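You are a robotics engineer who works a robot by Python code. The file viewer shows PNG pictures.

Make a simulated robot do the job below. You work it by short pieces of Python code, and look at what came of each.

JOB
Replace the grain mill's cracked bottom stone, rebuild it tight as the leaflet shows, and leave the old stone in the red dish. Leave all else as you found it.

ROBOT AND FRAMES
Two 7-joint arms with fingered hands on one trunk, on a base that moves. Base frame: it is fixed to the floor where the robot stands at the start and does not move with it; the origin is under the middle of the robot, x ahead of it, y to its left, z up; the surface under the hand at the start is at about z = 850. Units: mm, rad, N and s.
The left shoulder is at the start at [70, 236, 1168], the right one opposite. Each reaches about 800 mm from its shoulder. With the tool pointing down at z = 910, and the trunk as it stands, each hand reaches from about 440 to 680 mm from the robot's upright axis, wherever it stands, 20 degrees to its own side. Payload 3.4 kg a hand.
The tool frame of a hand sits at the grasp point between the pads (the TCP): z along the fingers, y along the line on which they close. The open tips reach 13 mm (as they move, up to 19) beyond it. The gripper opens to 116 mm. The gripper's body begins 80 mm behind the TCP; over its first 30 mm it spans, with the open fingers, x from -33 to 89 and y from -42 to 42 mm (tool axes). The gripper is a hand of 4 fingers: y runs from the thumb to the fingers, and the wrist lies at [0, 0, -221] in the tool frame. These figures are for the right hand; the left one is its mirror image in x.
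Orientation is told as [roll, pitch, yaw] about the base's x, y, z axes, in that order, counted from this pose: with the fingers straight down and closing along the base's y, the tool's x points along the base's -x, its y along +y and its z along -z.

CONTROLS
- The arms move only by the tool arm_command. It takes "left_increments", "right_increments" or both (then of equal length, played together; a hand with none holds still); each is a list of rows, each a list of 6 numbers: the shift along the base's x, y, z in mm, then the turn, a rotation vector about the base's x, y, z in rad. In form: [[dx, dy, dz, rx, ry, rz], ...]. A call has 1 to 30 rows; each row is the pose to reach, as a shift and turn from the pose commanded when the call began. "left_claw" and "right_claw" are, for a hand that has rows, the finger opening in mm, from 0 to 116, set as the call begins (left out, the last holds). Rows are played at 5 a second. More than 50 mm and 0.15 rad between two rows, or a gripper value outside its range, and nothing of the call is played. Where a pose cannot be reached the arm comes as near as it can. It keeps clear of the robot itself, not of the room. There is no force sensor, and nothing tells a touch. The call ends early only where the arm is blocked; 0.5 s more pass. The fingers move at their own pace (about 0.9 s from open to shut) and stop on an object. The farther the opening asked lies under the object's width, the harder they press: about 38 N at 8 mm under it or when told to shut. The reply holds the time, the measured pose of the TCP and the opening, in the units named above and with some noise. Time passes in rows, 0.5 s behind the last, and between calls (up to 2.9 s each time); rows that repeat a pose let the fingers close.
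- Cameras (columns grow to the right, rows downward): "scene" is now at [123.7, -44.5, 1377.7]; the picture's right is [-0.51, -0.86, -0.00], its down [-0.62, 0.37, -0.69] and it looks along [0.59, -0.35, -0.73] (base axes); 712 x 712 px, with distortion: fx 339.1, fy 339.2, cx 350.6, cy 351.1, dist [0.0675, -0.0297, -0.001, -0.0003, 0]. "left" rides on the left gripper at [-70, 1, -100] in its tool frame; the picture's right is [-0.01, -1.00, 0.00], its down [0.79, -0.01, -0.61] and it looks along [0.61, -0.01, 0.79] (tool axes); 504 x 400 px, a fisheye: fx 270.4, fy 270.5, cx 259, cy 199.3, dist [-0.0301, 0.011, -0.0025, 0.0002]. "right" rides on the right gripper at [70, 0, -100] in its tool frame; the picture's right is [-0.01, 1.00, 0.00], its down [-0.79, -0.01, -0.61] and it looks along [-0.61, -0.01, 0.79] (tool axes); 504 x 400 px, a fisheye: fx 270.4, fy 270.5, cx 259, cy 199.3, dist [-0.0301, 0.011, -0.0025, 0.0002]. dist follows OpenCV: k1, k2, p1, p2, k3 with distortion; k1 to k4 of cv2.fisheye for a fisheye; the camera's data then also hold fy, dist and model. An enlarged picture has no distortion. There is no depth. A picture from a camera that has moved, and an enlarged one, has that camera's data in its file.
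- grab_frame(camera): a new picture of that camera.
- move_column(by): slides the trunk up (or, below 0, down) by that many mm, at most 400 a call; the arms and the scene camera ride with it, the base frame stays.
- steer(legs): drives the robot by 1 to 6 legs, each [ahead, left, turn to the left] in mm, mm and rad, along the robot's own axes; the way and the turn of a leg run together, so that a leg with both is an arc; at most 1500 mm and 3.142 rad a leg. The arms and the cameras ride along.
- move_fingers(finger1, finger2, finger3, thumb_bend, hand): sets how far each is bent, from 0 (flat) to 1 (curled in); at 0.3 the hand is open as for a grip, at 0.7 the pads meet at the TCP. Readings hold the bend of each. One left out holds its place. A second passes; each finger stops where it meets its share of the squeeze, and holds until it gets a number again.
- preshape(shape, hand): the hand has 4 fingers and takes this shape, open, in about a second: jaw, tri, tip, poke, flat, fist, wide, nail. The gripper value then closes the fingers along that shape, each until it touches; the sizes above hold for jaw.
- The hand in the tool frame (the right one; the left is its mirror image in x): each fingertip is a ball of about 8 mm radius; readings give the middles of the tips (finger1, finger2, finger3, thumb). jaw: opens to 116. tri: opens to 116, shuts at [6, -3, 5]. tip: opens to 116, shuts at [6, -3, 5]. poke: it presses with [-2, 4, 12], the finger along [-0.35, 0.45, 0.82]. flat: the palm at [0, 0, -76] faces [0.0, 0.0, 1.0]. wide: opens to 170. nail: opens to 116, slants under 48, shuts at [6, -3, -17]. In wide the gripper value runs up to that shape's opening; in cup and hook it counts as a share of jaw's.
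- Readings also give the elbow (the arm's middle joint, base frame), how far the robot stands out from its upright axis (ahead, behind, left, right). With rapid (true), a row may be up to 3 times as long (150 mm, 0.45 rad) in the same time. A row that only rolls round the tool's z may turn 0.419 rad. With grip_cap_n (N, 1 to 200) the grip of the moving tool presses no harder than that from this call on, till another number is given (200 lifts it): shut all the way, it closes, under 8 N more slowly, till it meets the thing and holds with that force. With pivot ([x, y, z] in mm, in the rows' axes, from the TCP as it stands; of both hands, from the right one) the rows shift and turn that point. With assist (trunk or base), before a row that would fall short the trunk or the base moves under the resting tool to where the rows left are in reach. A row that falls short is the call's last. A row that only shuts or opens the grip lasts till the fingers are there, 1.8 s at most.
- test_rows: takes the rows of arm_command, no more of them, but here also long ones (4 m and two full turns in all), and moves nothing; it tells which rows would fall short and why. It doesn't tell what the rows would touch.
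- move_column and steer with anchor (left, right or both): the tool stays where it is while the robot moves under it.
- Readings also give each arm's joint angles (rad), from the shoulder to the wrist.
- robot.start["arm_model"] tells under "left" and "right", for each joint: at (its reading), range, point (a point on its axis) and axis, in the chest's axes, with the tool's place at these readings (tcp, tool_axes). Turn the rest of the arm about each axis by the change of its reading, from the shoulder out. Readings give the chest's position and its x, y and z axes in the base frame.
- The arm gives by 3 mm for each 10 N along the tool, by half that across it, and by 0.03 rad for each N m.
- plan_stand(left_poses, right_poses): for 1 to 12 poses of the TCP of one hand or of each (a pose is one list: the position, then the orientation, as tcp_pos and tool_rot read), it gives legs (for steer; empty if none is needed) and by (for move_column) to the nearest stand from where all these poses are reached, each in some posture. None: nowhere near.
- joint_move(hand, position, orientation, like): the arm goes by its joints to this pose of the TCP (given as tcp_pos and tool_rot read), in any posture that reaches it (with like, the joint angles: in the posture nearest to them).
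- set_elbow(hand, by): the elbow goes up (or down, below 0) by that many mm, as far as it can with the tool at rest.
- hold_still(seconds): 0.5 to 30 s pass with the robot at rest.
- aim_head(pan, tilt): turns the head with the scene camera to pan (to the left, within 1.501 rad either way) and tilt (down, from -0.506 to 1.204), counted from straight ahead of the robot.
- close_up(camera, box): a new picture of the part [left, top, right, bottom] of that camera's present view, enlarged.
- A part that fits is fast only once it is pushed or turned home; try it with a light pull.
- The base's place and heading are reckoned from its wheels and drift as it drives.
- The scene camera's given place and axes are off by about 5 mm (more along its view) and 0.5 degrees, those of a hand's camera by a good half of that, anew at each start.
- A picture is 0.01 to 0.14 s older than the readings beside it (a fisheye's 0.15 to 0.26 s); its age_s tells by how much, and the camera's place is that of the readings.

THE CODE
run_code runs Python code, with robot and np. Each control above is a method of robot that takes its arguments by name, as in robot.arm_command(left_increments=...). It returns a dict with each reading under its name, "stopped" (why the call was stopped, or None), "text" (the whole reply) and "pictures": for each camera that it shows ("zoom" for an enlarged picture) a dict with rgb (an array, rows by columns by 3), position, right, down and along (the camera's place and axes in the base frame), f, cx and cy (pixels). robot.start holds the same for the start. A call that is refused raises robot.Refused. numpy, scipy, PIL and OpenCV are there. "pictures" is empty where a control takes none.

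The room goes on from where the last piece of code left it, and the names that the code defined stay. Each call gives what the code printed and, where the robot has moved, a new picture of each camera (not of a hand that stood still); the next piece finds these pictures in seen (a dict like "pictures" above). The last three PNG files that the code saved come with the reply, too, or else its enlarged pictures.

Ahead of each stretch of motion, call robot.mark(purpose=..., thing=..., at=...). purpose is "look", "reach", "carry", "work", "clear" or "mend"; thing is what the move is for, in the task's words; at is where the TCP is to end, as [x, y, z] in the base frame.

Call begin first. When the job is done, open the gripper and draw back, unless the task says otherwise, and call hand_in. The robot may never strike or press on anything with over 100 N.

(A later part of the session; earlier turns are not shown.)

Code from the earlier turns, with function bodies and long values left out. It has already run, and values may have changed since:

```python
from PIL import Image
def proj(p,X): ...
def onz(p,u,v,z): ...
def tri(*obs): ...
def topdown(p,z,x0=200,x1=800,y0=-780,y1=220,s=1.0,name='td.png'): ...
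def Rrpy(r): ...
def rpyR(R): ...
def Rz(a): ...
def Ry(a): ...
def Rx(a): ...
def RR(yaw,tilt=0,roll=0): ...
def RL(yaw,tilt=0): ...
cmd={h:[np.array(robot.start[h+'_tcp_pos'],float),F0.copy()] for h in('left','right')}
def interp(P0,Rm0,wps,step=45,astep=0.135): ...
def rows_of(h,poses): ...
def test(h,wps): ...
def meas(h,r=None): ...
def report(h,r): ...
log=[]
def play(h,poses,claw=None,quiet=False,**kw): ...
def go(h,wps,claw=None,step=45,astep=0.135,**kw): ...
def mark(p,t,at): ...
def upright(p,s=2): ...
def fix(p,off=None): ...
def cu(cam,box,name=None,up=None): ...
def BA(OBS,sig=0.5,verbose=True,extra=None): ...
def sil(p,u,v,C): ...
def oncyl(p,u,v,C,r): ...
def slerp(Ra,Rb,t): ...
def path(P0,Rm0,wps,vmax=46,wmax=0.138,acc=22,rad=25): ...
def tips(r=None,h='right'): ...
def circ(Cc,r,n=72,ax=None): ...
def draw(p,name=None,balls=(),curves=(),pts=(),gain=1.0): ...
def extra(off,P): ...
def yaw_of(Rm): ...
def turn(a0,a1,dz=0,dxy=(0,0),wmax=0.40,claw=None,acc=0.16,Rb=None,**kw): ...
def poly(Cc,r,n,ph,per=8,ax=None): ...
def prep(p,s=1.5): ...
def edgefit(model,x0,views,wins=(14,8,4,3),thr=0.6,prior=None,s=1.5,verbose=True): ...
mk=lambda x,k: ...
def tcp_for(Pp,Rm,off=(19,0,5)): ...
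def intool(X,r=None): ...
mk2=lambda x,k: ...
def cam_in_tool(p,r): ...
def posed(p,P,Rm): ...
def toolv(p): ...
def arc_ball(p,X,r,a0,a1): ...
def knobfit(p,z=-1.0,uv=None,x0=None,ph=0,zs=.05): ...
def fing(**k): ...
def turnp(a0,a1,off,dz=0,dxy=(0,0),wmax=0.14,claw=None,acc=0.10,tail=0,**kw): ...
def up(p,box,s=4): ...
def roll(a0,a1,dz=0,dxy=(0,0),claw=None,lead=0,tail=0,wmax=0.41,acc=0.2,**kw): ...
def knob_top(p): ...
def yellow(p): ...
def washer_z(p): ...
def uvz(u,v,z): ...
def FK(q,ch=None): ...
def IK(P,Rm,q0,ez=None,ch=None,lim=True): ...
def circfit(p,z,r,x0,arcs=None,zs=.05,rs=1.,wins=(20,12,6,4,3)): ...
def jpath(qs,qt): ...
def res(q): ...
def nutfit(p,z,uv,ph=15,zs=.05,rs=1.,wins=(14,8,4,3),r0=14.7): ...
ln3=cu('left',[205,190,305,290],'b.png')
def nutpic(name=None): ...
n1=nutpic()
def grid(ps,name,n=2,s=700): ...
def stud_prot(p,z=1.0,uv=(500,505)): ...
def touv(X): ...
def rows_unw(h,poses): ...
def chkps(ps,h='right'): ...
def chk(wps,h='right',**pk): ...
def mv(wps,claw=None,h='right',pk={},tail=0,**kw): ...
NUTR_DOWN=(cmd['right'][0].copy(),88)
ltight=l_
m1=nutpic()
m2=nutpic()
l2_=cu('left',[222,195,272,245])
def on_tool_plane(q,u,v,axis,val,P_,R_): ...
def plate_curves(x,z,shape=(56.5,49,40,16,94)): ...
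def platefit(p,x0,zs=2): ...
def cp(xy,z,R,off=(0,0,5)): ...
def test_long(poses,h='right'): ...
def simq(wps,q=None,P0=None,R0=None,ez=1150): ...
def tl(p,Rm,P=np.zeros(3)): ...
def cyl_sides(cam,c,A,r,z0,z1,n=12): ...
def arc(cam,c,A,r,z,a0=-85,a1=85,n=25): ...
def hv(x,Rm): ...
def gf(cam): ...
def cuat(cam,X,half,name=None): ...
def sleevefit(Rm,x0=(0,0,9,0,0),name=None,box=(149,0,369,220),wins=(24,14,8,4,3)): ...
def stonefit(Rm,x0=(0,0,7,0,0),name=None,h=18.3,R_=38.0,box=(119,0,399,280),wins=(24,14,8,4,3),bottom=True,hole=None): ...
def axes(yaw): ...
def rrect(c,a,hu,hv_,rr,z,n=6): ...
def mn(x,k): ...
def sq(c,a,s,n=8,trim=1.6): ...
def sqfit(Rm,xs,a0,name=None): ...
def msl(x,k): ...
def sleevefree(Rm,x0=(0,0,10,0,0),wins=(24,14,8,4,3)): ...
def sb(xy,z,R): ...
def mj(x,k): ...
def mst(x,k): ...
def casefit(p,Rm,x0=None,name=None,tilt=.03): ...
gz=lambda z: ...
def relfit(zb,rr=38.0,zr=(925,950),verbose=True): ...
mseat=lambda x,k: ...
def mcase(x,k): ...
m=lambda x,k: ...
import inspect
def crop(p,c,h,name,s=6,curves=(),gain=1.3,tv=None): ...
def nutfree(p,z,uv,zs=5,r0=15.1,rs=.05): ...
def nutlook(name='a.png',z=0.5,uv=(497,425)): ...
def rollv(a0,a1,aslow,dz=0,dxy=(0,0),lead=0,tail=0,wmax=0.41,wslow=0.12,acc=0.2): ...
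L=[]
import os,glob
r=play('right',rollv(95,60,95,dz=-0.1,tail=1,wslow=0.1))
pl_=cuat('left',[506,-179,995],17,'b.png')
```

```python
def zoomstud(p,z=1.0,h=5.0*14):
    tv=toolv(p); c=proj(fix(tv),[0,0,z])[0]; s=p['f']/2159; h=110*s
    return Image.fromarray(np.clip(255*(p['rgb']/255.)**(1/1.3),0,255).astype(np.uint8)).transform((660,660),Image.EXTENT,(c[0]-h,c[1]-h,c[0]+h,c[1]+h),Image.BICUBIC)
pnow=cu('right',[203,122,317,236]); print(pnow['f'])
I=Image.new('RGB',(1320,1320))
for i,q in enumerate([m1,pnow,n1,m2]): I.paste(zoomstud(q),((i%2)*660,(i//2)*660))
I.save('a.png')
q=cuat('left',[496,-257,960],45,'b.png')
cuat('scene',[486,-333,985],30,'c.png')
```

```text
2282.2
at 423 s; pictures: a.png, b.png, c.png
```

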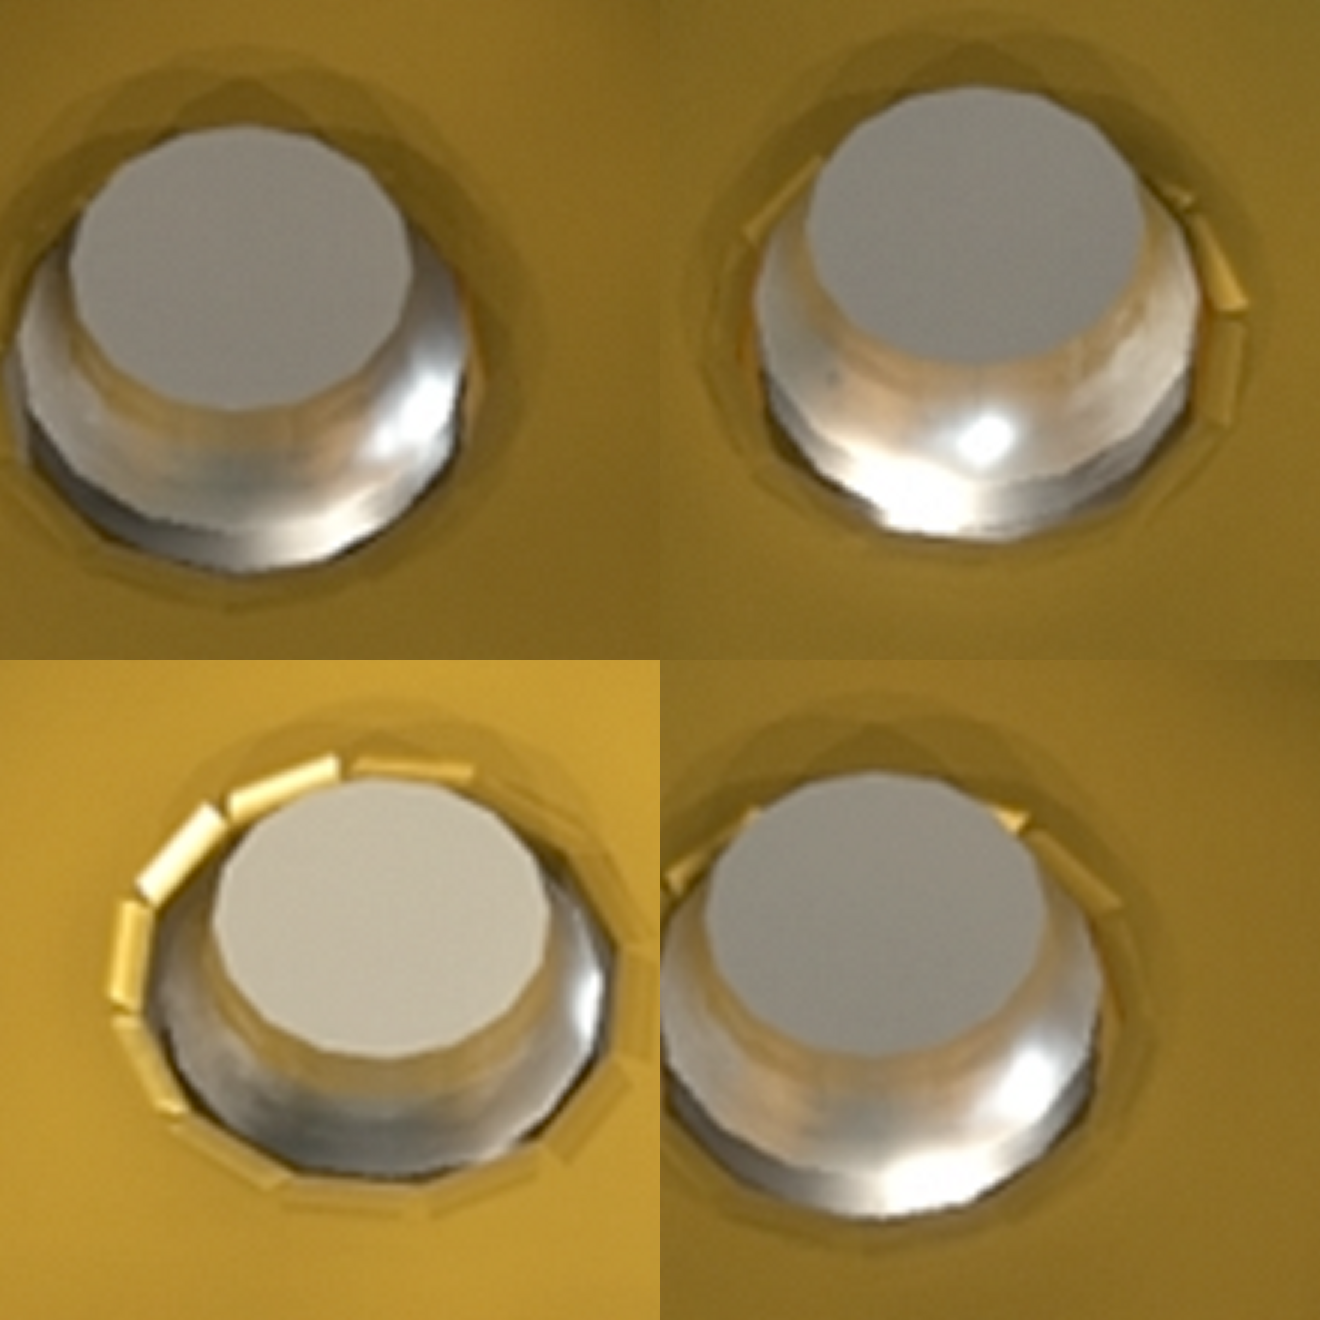

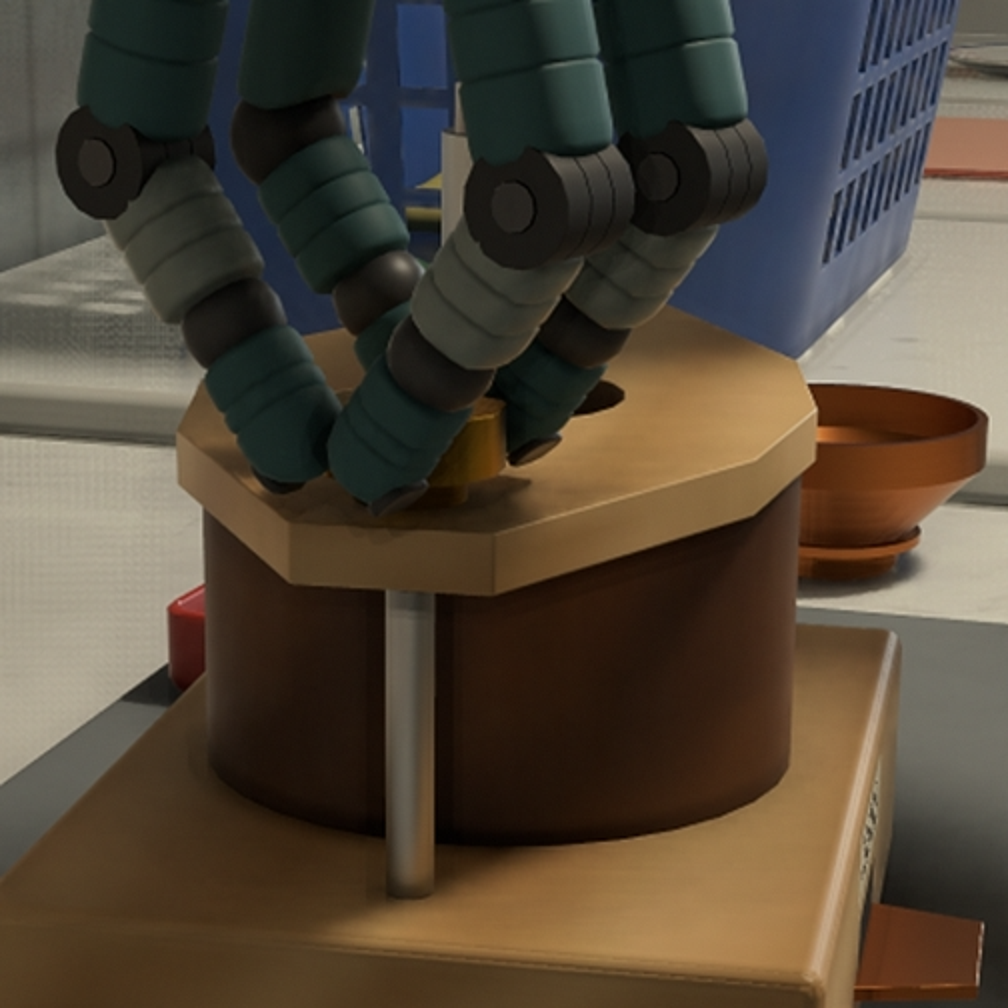

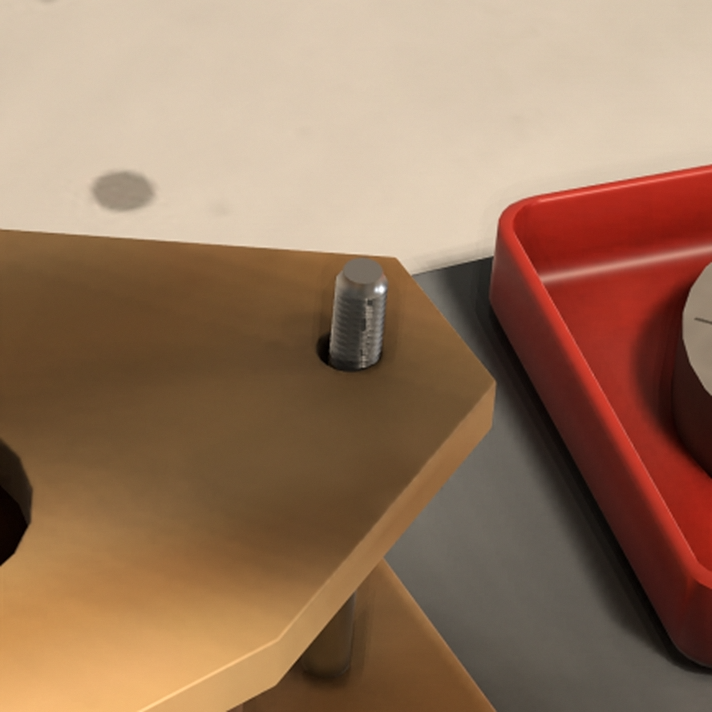

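```python
mark('mend','left brass nut',cmd['right'][0])
r=play('right',roll(60,135,dz=0.25,tail=1)); print(r['right_fingertips'])
pnow2=cu('right',[203,122,317,236])
I=Image.new('RGB',(1320,660))
for i,q in enumerate([m1,pnow2]): I.paste(zoomstud(q),((i%2)*660,(i//2)*660))
I.save('a.png')
x,pr=nutlook(None)
pl_=cuat('left',[506,-179,995],17,'b.png')
cuat('scene',[486,-333,985],30,'c.png')
```

```text
right t=425.0 cmd [ 506.5  -178.3   997.05] err [ 0.1  -0.8  -0.25] rot err mrad [ 0.  3. -1.] w 4.5 bend [0.7, 0.71, 0.7, 0.73] j7 0.11 stopped None
[[18.5, 9.2, 3.7], [-19.2, 6.8, 3.2], [-19.8, -8.0, 3.1], [18.8, -6.4, 3.1]]
nut [-0.84 -0.17 15.1   5.43  2.31] score 3.11
stud proud 3.08 (px 4071)  phase rel mill 16.6  nut in cmd terms [ 506.02 -177.59  994.74]
at 425 s; pictures: scene, right, a.png, b.png, c.png
```

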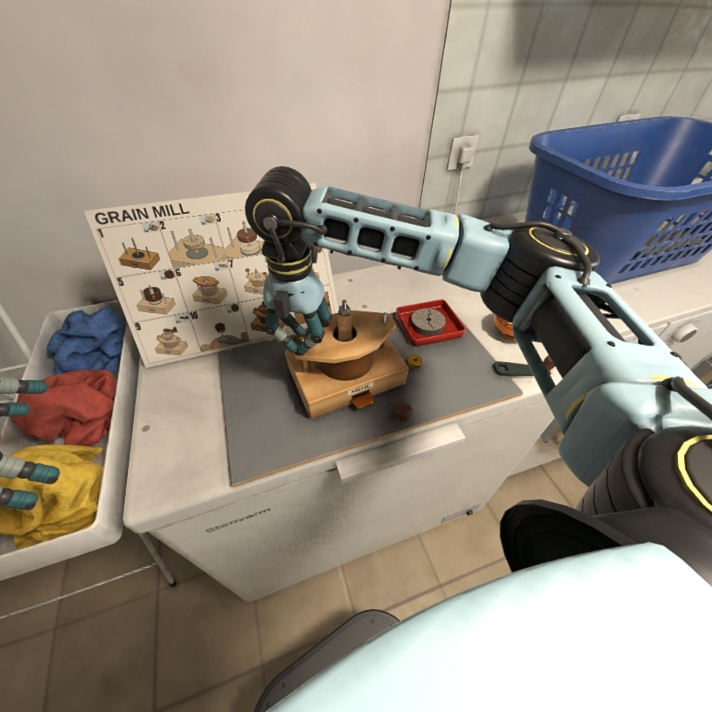

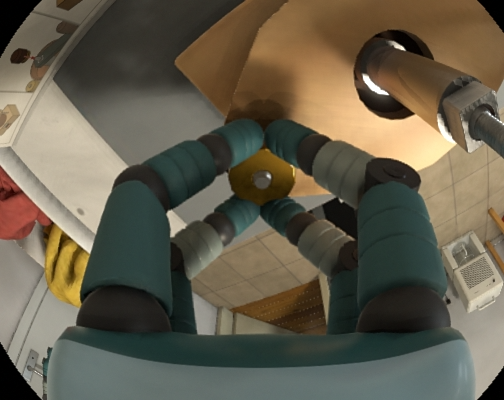

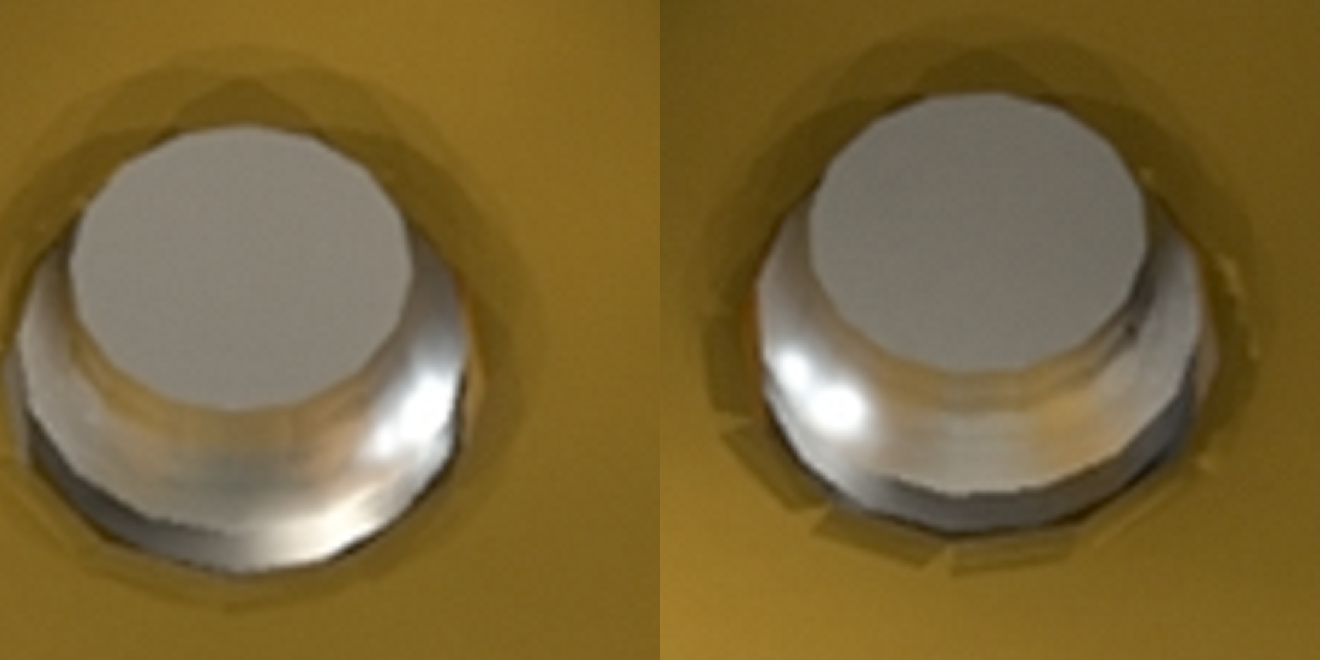

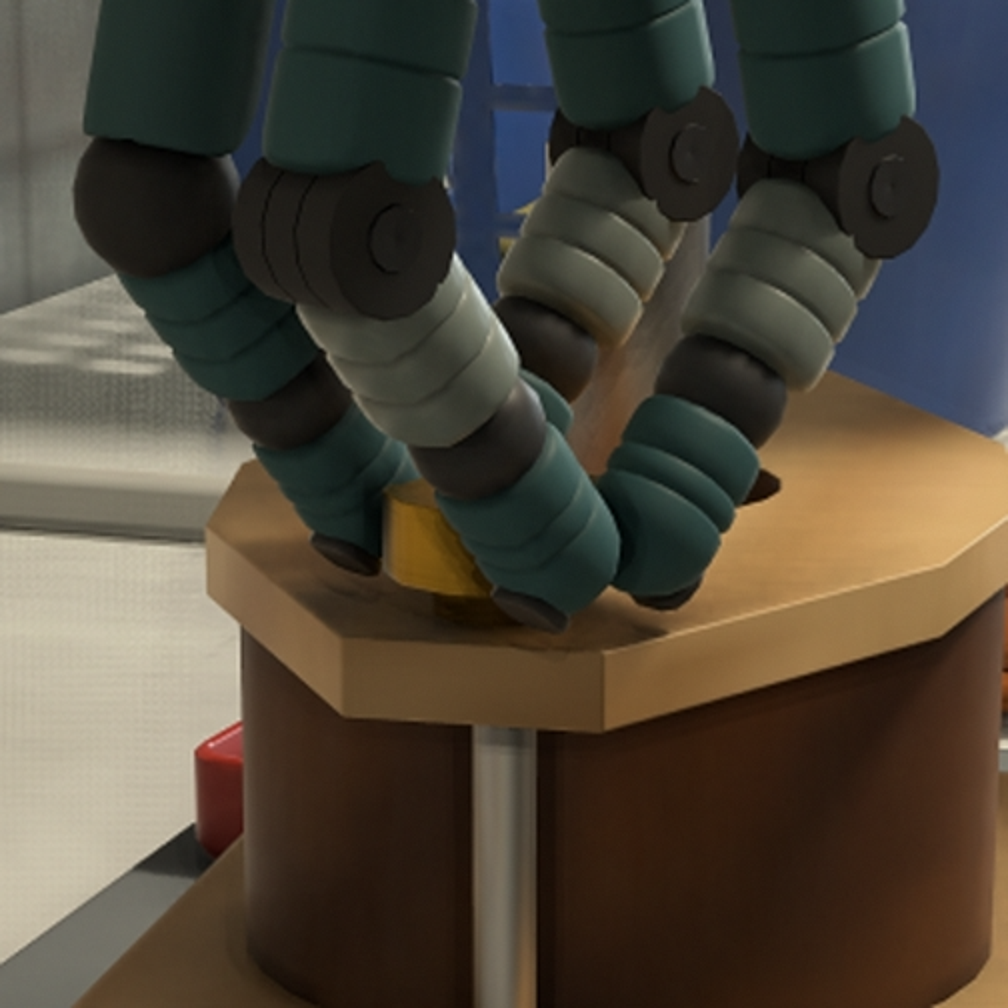

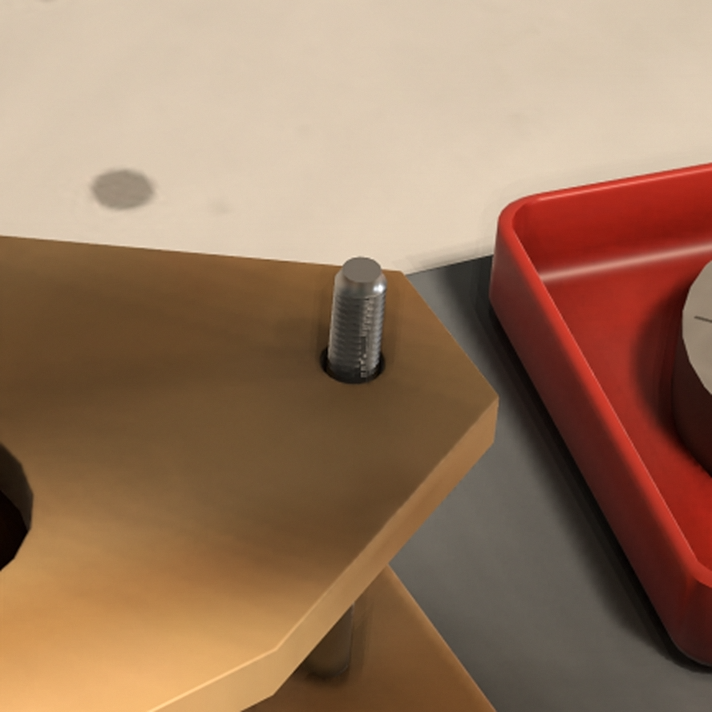

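```python
q=cuat('scene',[465,-405,870],36); S=fix(q)
NR=np.array([450.06,-394.35,0])
draw(q,'a.png',curves=[circ([NR[0],NR[1],874],15.1,36)]+[circ([NR[0],NR[1],885],r,72) for r in (40,50)],gain=1.3)
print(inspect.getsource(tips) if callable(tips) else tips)
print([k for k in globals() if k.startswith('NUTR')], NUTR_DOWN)
```

```text
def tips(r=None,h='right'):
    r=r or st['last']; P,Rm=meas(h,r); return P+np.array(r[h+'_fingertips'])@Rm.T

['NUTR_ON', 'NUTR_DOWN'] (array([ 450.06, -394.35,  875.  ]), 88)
at 425 s; pictures: a.png
```

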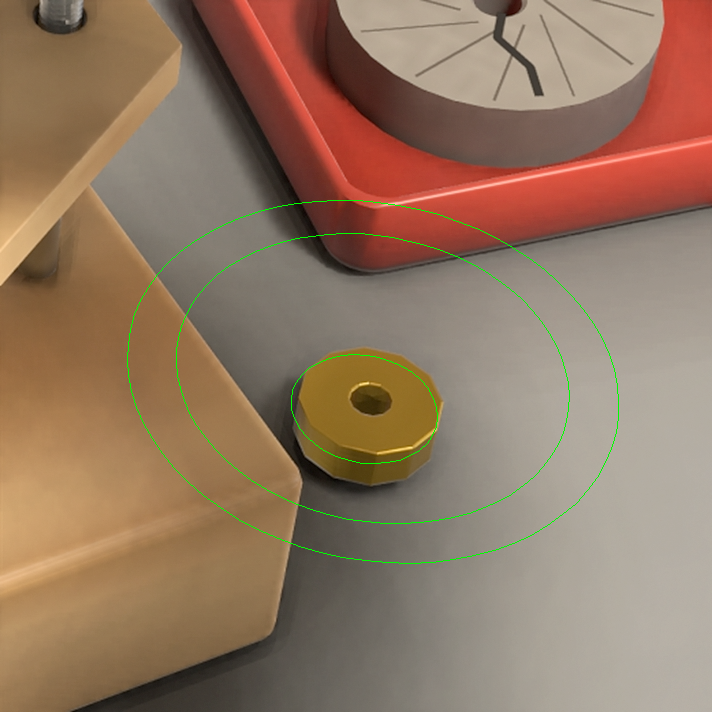

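```python
NUTL_BACK=cmd['right'][0].copy()
RN=RR(97); P0=cmd['right'][0].copy()
NRc=np.array([450.6,-395.2])
w=[((P0[0],P0[1],1045),RR(135),30,18),((475,-220,1088),RR(125),46,30),((449,-350,1075),RR(104),46,45),((NRc[0]-2,NRc[1]-3,1000),RN,46,30),((NRc[0],NRc[1],903),RN,30)]
ps=path(P0,cmd['right'][1],w); print(len(ps),chkps(ps))
mark('reach','right brass nut',[NRc[0],NRc[1],875])
r=play('right',[(P0,RR(135))]*2+ps+[ps[-1]],claw=27); print(r['right_fingertips'])
p=cu('right',[179,90,339,250]); x,im=nutfree(p,29,(497,595)); im.save('a.png')
cuat('scene',[465,-385,920],60,'b.png')
```

```text
12 every row is in reach
right t=429.6 cmd [ 450.6 -395.2  903. ] err [ 0.3  1.1 -0.5] rot err mrad [-2. -0.  1.] w 27.3 bend [0.61, 0.61, 0.61, 0.61] j7 0.309 stopped None
[[19.5, 22.4, 6.2], [-19.4, 20.7, 4.6], [-19.1, -20.8, 5.2], [18.5, -22.3, 5.0]]
nut [-1.37  0.93 15.1  11.43 29.68] score 3.85
at 430 s; pictures: scene, right, a.png, b.png
```

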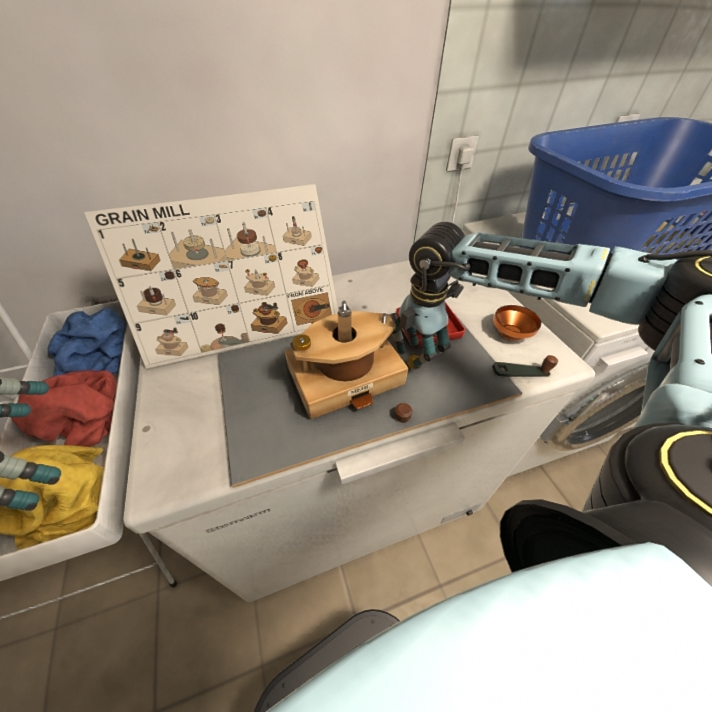

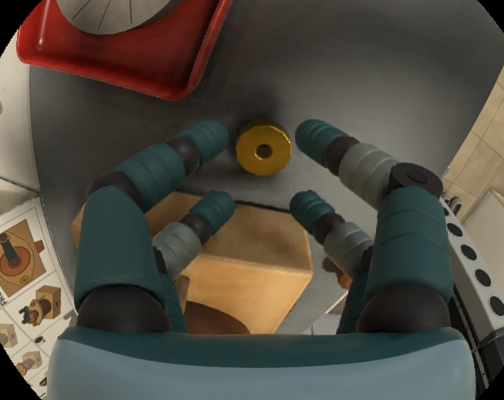

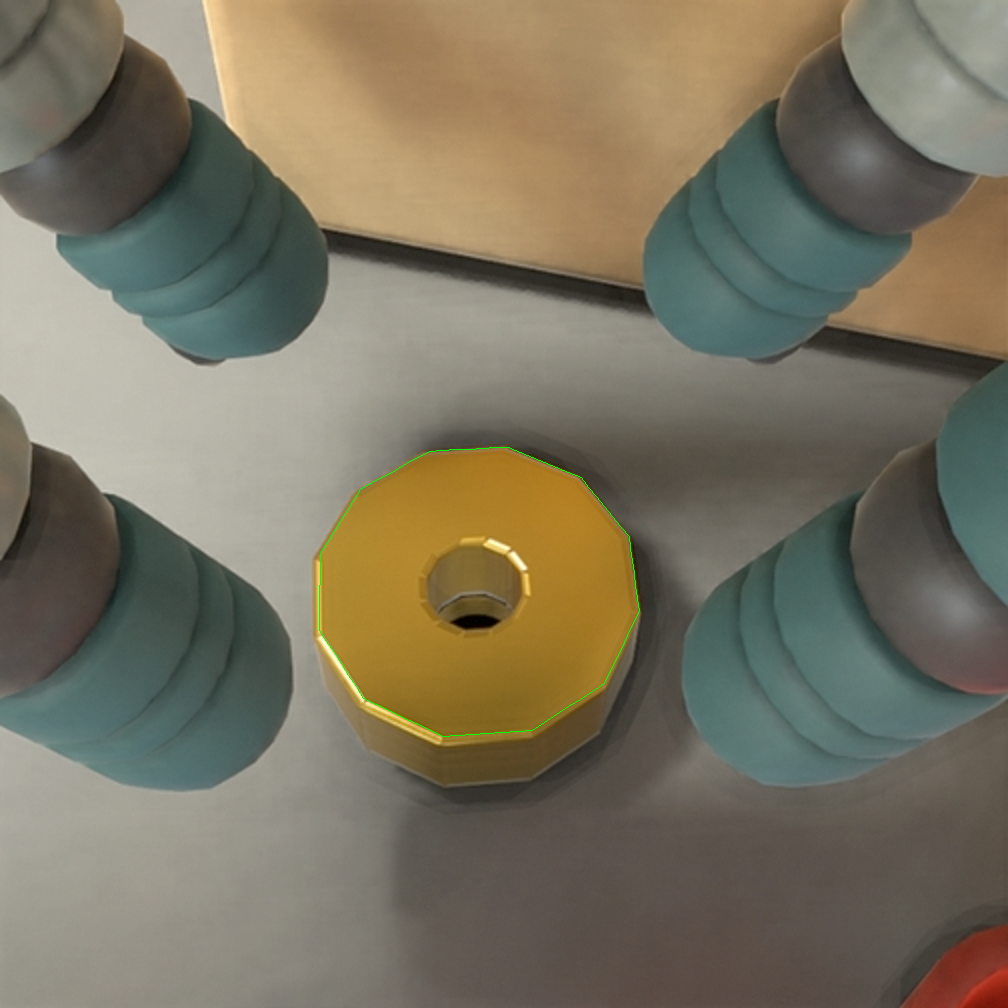

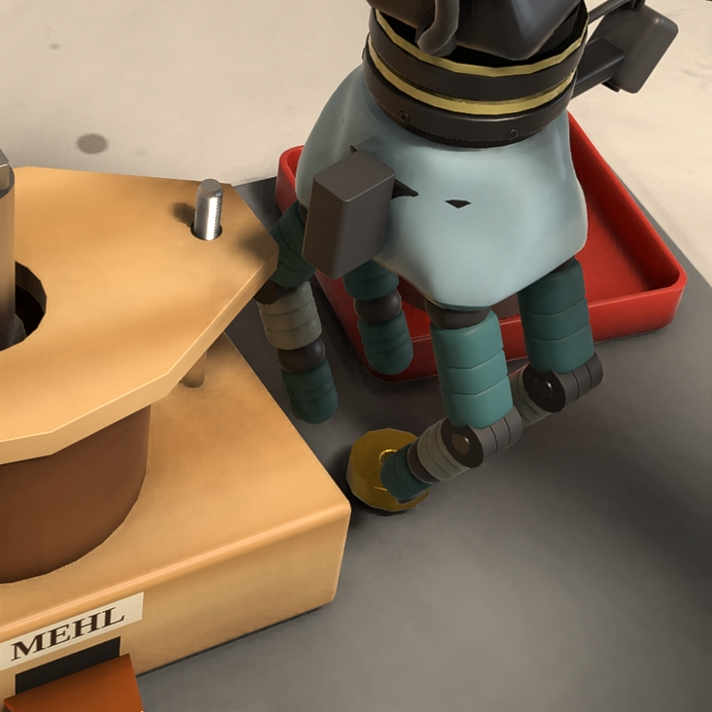

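```python
g=gf('right'); tvw=fix(toolv(g))
rim=np.array([onz(tvw,u,v,18.) for u,v in [(150,94),(165,99),(175,100.5),(184,98),(192,90),(200,76)]]); print(rim)
off=np.array([-1.0,1.1]); d=min(np.linalg.norm(rim[:,:2]-off-[19,-32],axis=1)); print('gap',d-9.5)
if d-9.5>2:
    T=cmd['right'][0]+RN@np.array([off[0],off[1],0]); T[2]=874.7
    r=mv([((T[0],T[1],T[2]),RN,14)])
    r=play('right',[(T,RN)]*3,claw=4,grip_cap_n=8)
    print(r['right_fingertips'])
    p=cu('right',[179,90,339,250]); x,im=nutfree(p,0.5,(497,420)); im.save('a.png')
```

```text
[[ 37.35 -51.77  18.  ]
 [ 34.06 -44.54  18.  ]
 [ 32.87 -39.71  18.  ]
 [ 33.72 -35.22  18.  ]
 [ 37.27 -31.07  18.  ]
 [ 43.58 -26.86  18.  ]]
gap 6.80483816823407
right t=430.6 cmd [ 449.39 -394.34  874.7 ] err [0.21 2.14 1.1 ] rot err mrad [-2.  2.  1.] w 27.3 bend [0.61, 0.61, 0.61, 0.61] j7 0.312 stopped None
right t=432.3 cmd [ 449.39 -394.34  874.7 ] err [-0.09  2.14  0.9 ] rot err mrad [-2. -0.  1.] w 6.8 bend [0.7, 0.7, 0.71, 0.68] j7 0.312 stopped None
[[19.9, 8.3, 3.0], [-19.1, 7.7, 3.5], [-19.5, -7.5, 3.2], [19.6, -8.9, 3.5]]
nut [-0.05  0.34 15.1  18.24  1.01] score 3.65
at 432 s; pictures: scene, right, a.png
```

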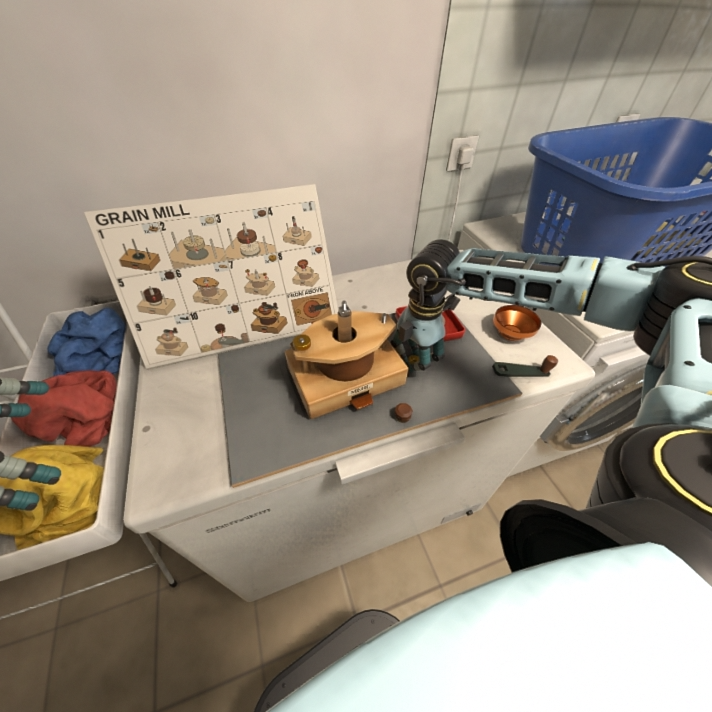

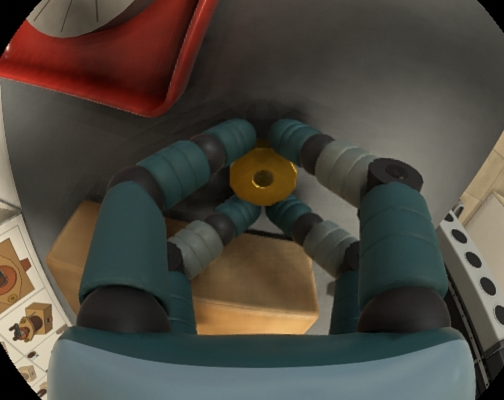

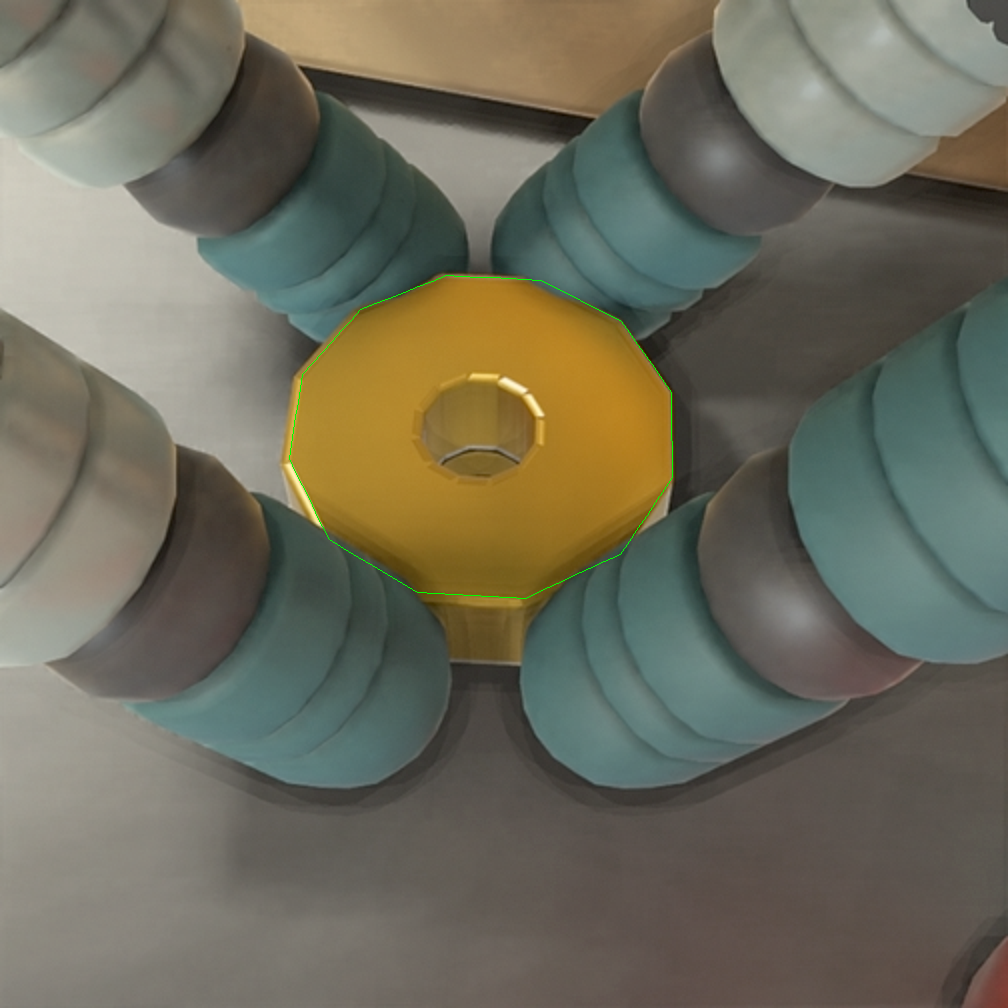

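```python
mark('carry','right brass nut',[487.2,-333,1001])
P0=cmd['right'][0].copy(); RR2=RR(240)
w=[((P0[0]-1,P0[1]-1,905),RN,16,8),((444,-404,965),RR(125),46,25),((452,-388,1030),RR(180),46,30),((487.2,-333,1032),RR(232),46,10),((487.2,-333,1018),RR2,20)]
r=mv(w,tail=1); print(r['right_fingertips'])
p=cu('right',[179,90,339,250]); x,im=nutfree(p,0,(490,420)); im.save('a.png')
pl_=cuat('left',[487,-333,1005],17,'b.png')
ps_=cuat('scene',[487,-333,1005],24,'c.png')
```

```text
right t=437.1 cmd [ 487.2 -333.  1018. ] err [ 0.8  1.1 -0.1] rot err mrad [ 2.  2. -2.] w 7.0 bend [0.71, 0.71, 0.71, 0.69] j7 -2.051 stopped None
[[18.5, 6.8, 3.2], [-18.7, 6.0, 2.1], [-19.6, -7.1, 2.2], [20.0, -7.0, 3.3]]
nut [ 0.66 -0.33 15.1   6.55 -1.97] score 2.99
at 437 s; pictures: scene, right, a.png, b.png, c.png
```

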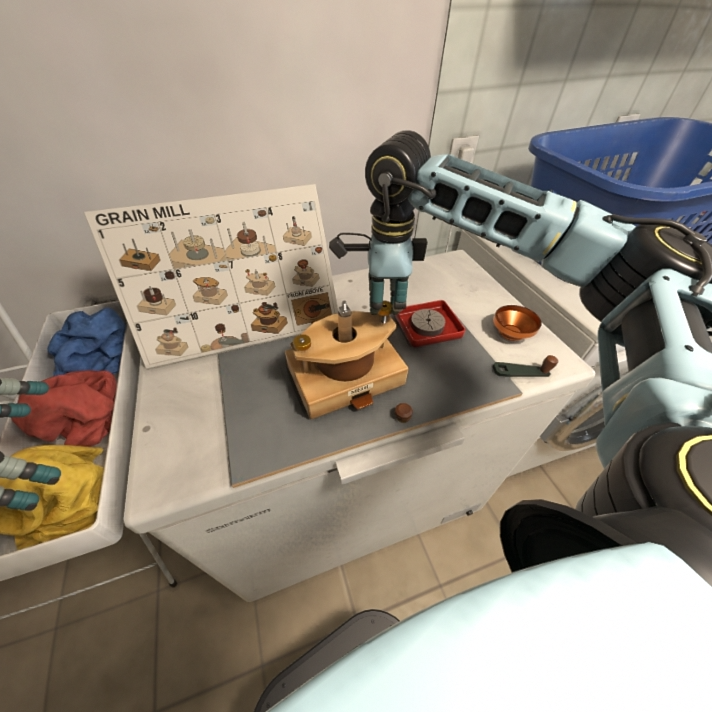

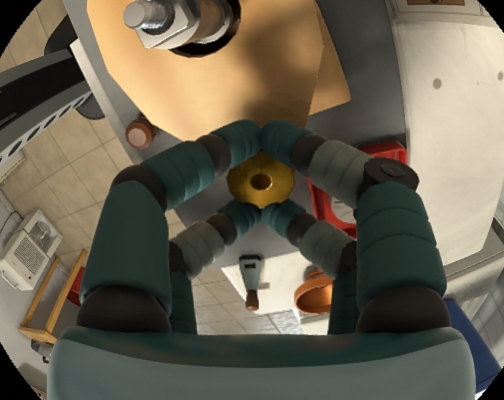

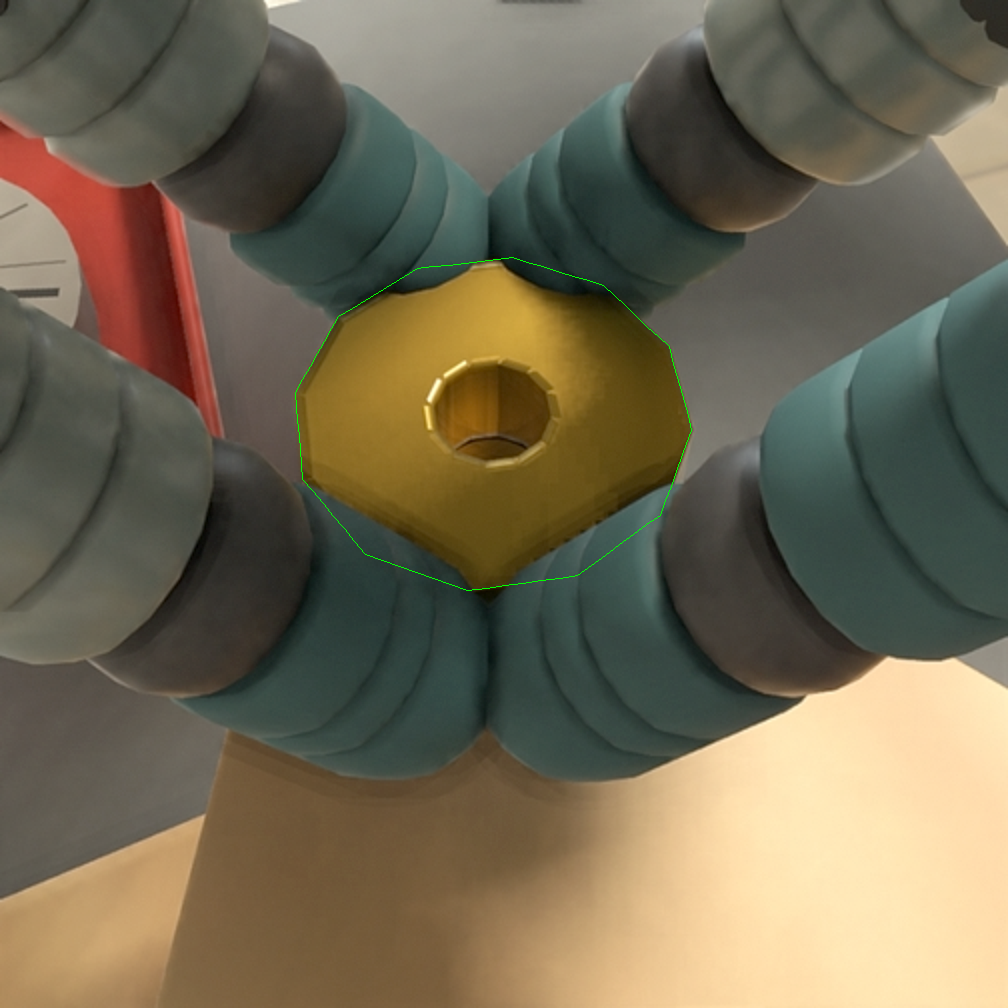

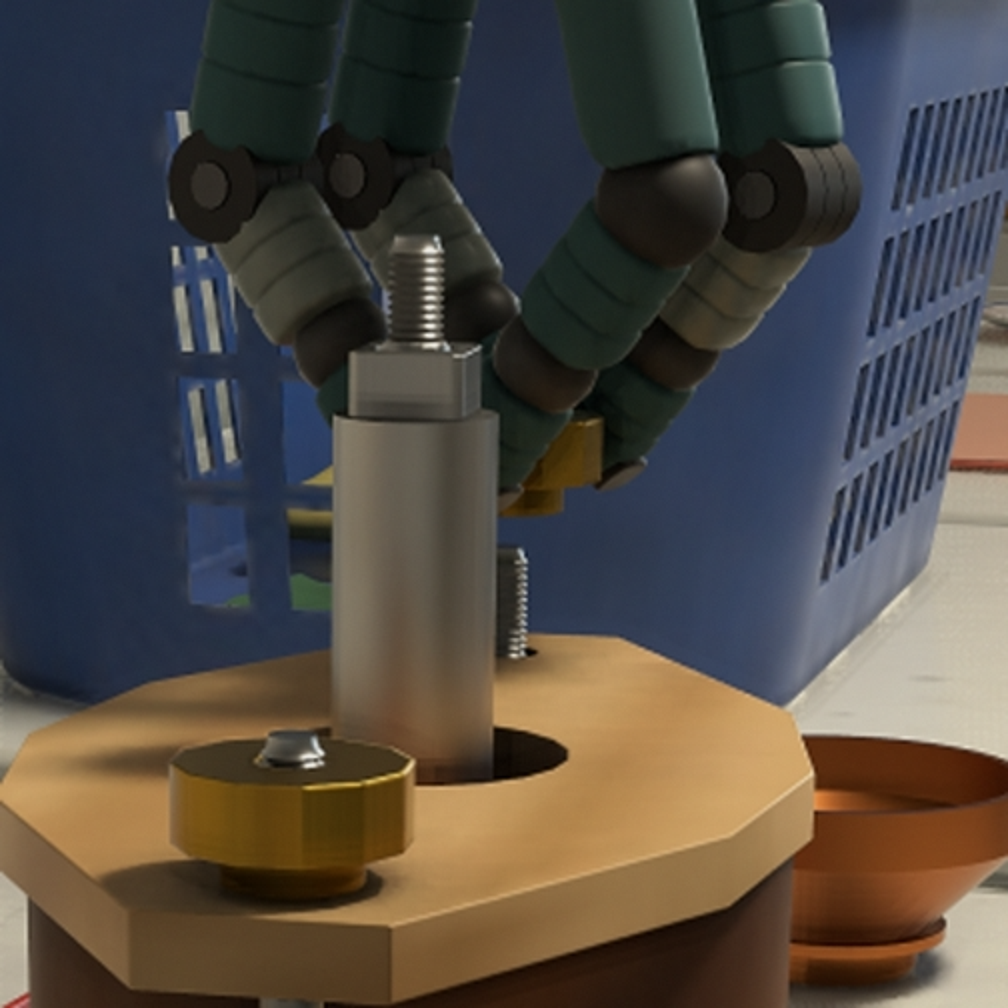

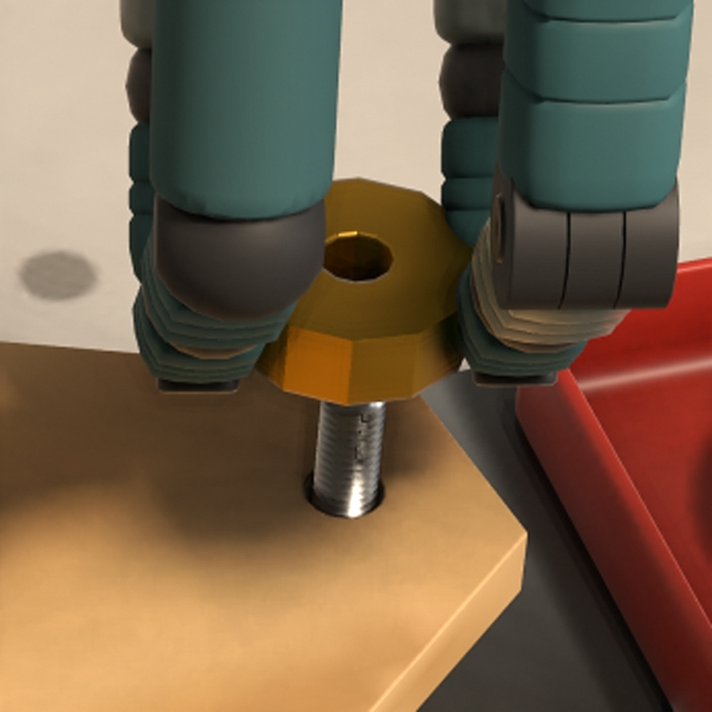

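```python
XY=cmd['right'][0][:2]+[1.25,-1.65]
r=mv([((XY[0],XY[1],1015.5),RR2,4,1),((XY[0],XY[1],1013.6),RR2,3)],tail=1)
pl_=cuat('left',[487,-333,1005],17,'b.png')
ps_=cuat('scene',[487,-333,1005],24,'c.png')
```

```text
right t=437.9 cmd [ 488.45 -334.65 1013.6 ] err [-1.55  1.25  0.6 ] rot err mrad [ 4.  1. -2.] w 7.0 bend [0.71, 0.71, 0.71, 0.69] j7 -2.056 stopped None
at 438 s; pictures: scene, right, b.png, c.png
```

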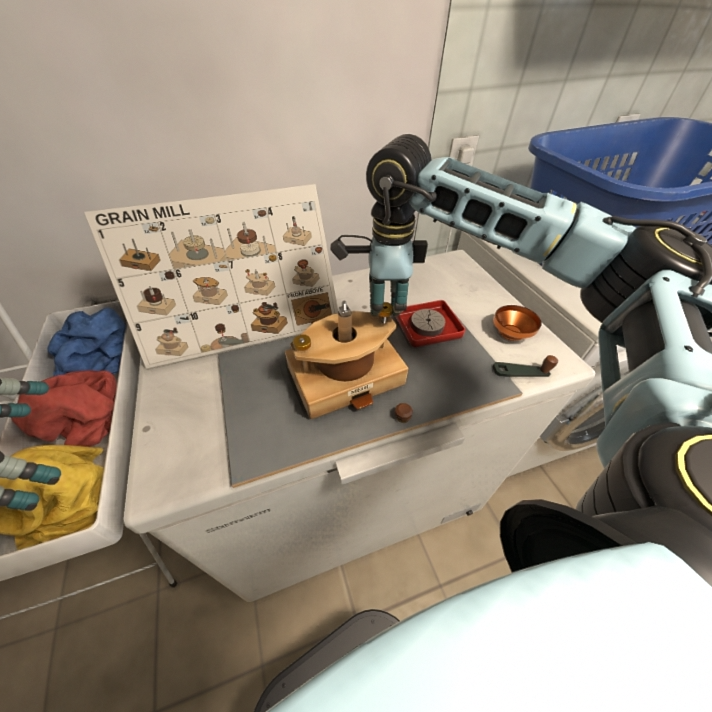

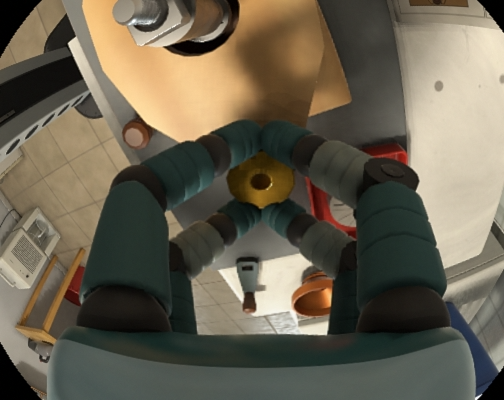

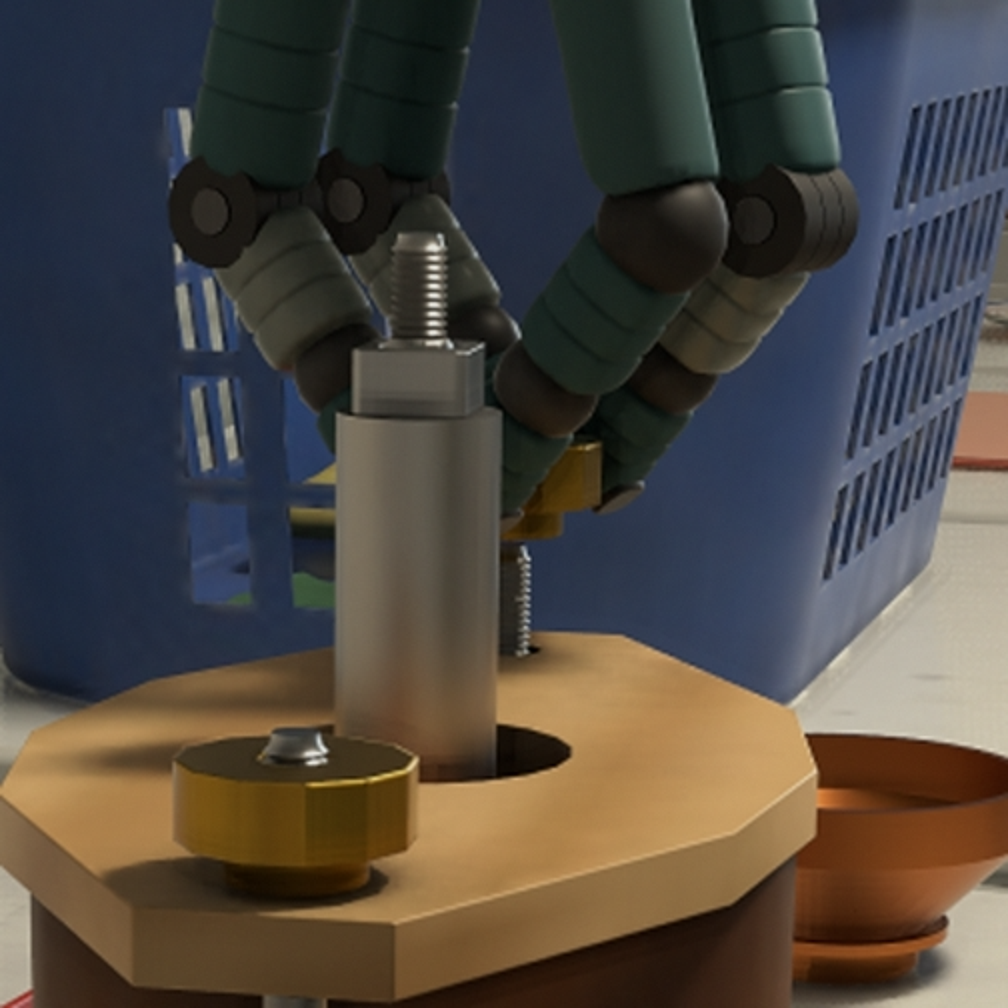

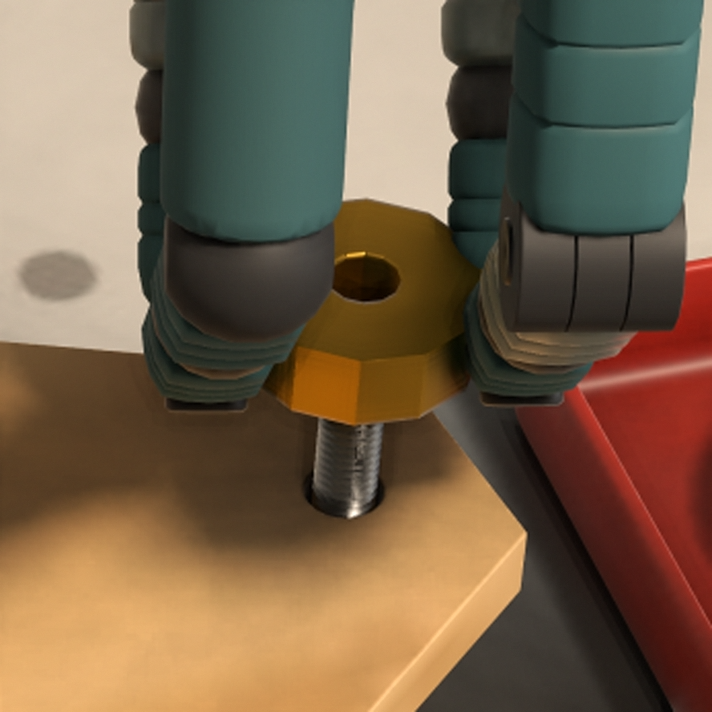

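```python
XY=cmd['right'][0][:2]+[0.4,0.4]
r=mv([((XY[0],XY[1],1013.2),RR2,3,0.2),((XY[0],XY[1],1007.5),RR2,3)],tail=1)
pl_=cuat('left',[487,-333,1005],17,'b.png')
p=cu('right',[179,90,339,250]); x,im=nutfree(p,-1,(492,415)); im.save('a.png')
```

```text
right t=438.8 cmd [ 488.85 -334.25 1007.5 ] err [-0.85 -0.95  0.7 ] rot err mrad [ 2.  2. -2.] w 7.0 bend [0.71, 0.71, 0.71, 0.69] j7 -2.058 stopped None
nut [ 0.69 -0.37 15.1   6.07 -2.07] score 3.01
at 439 s; pictures: scene, right, b.png, a.png
```

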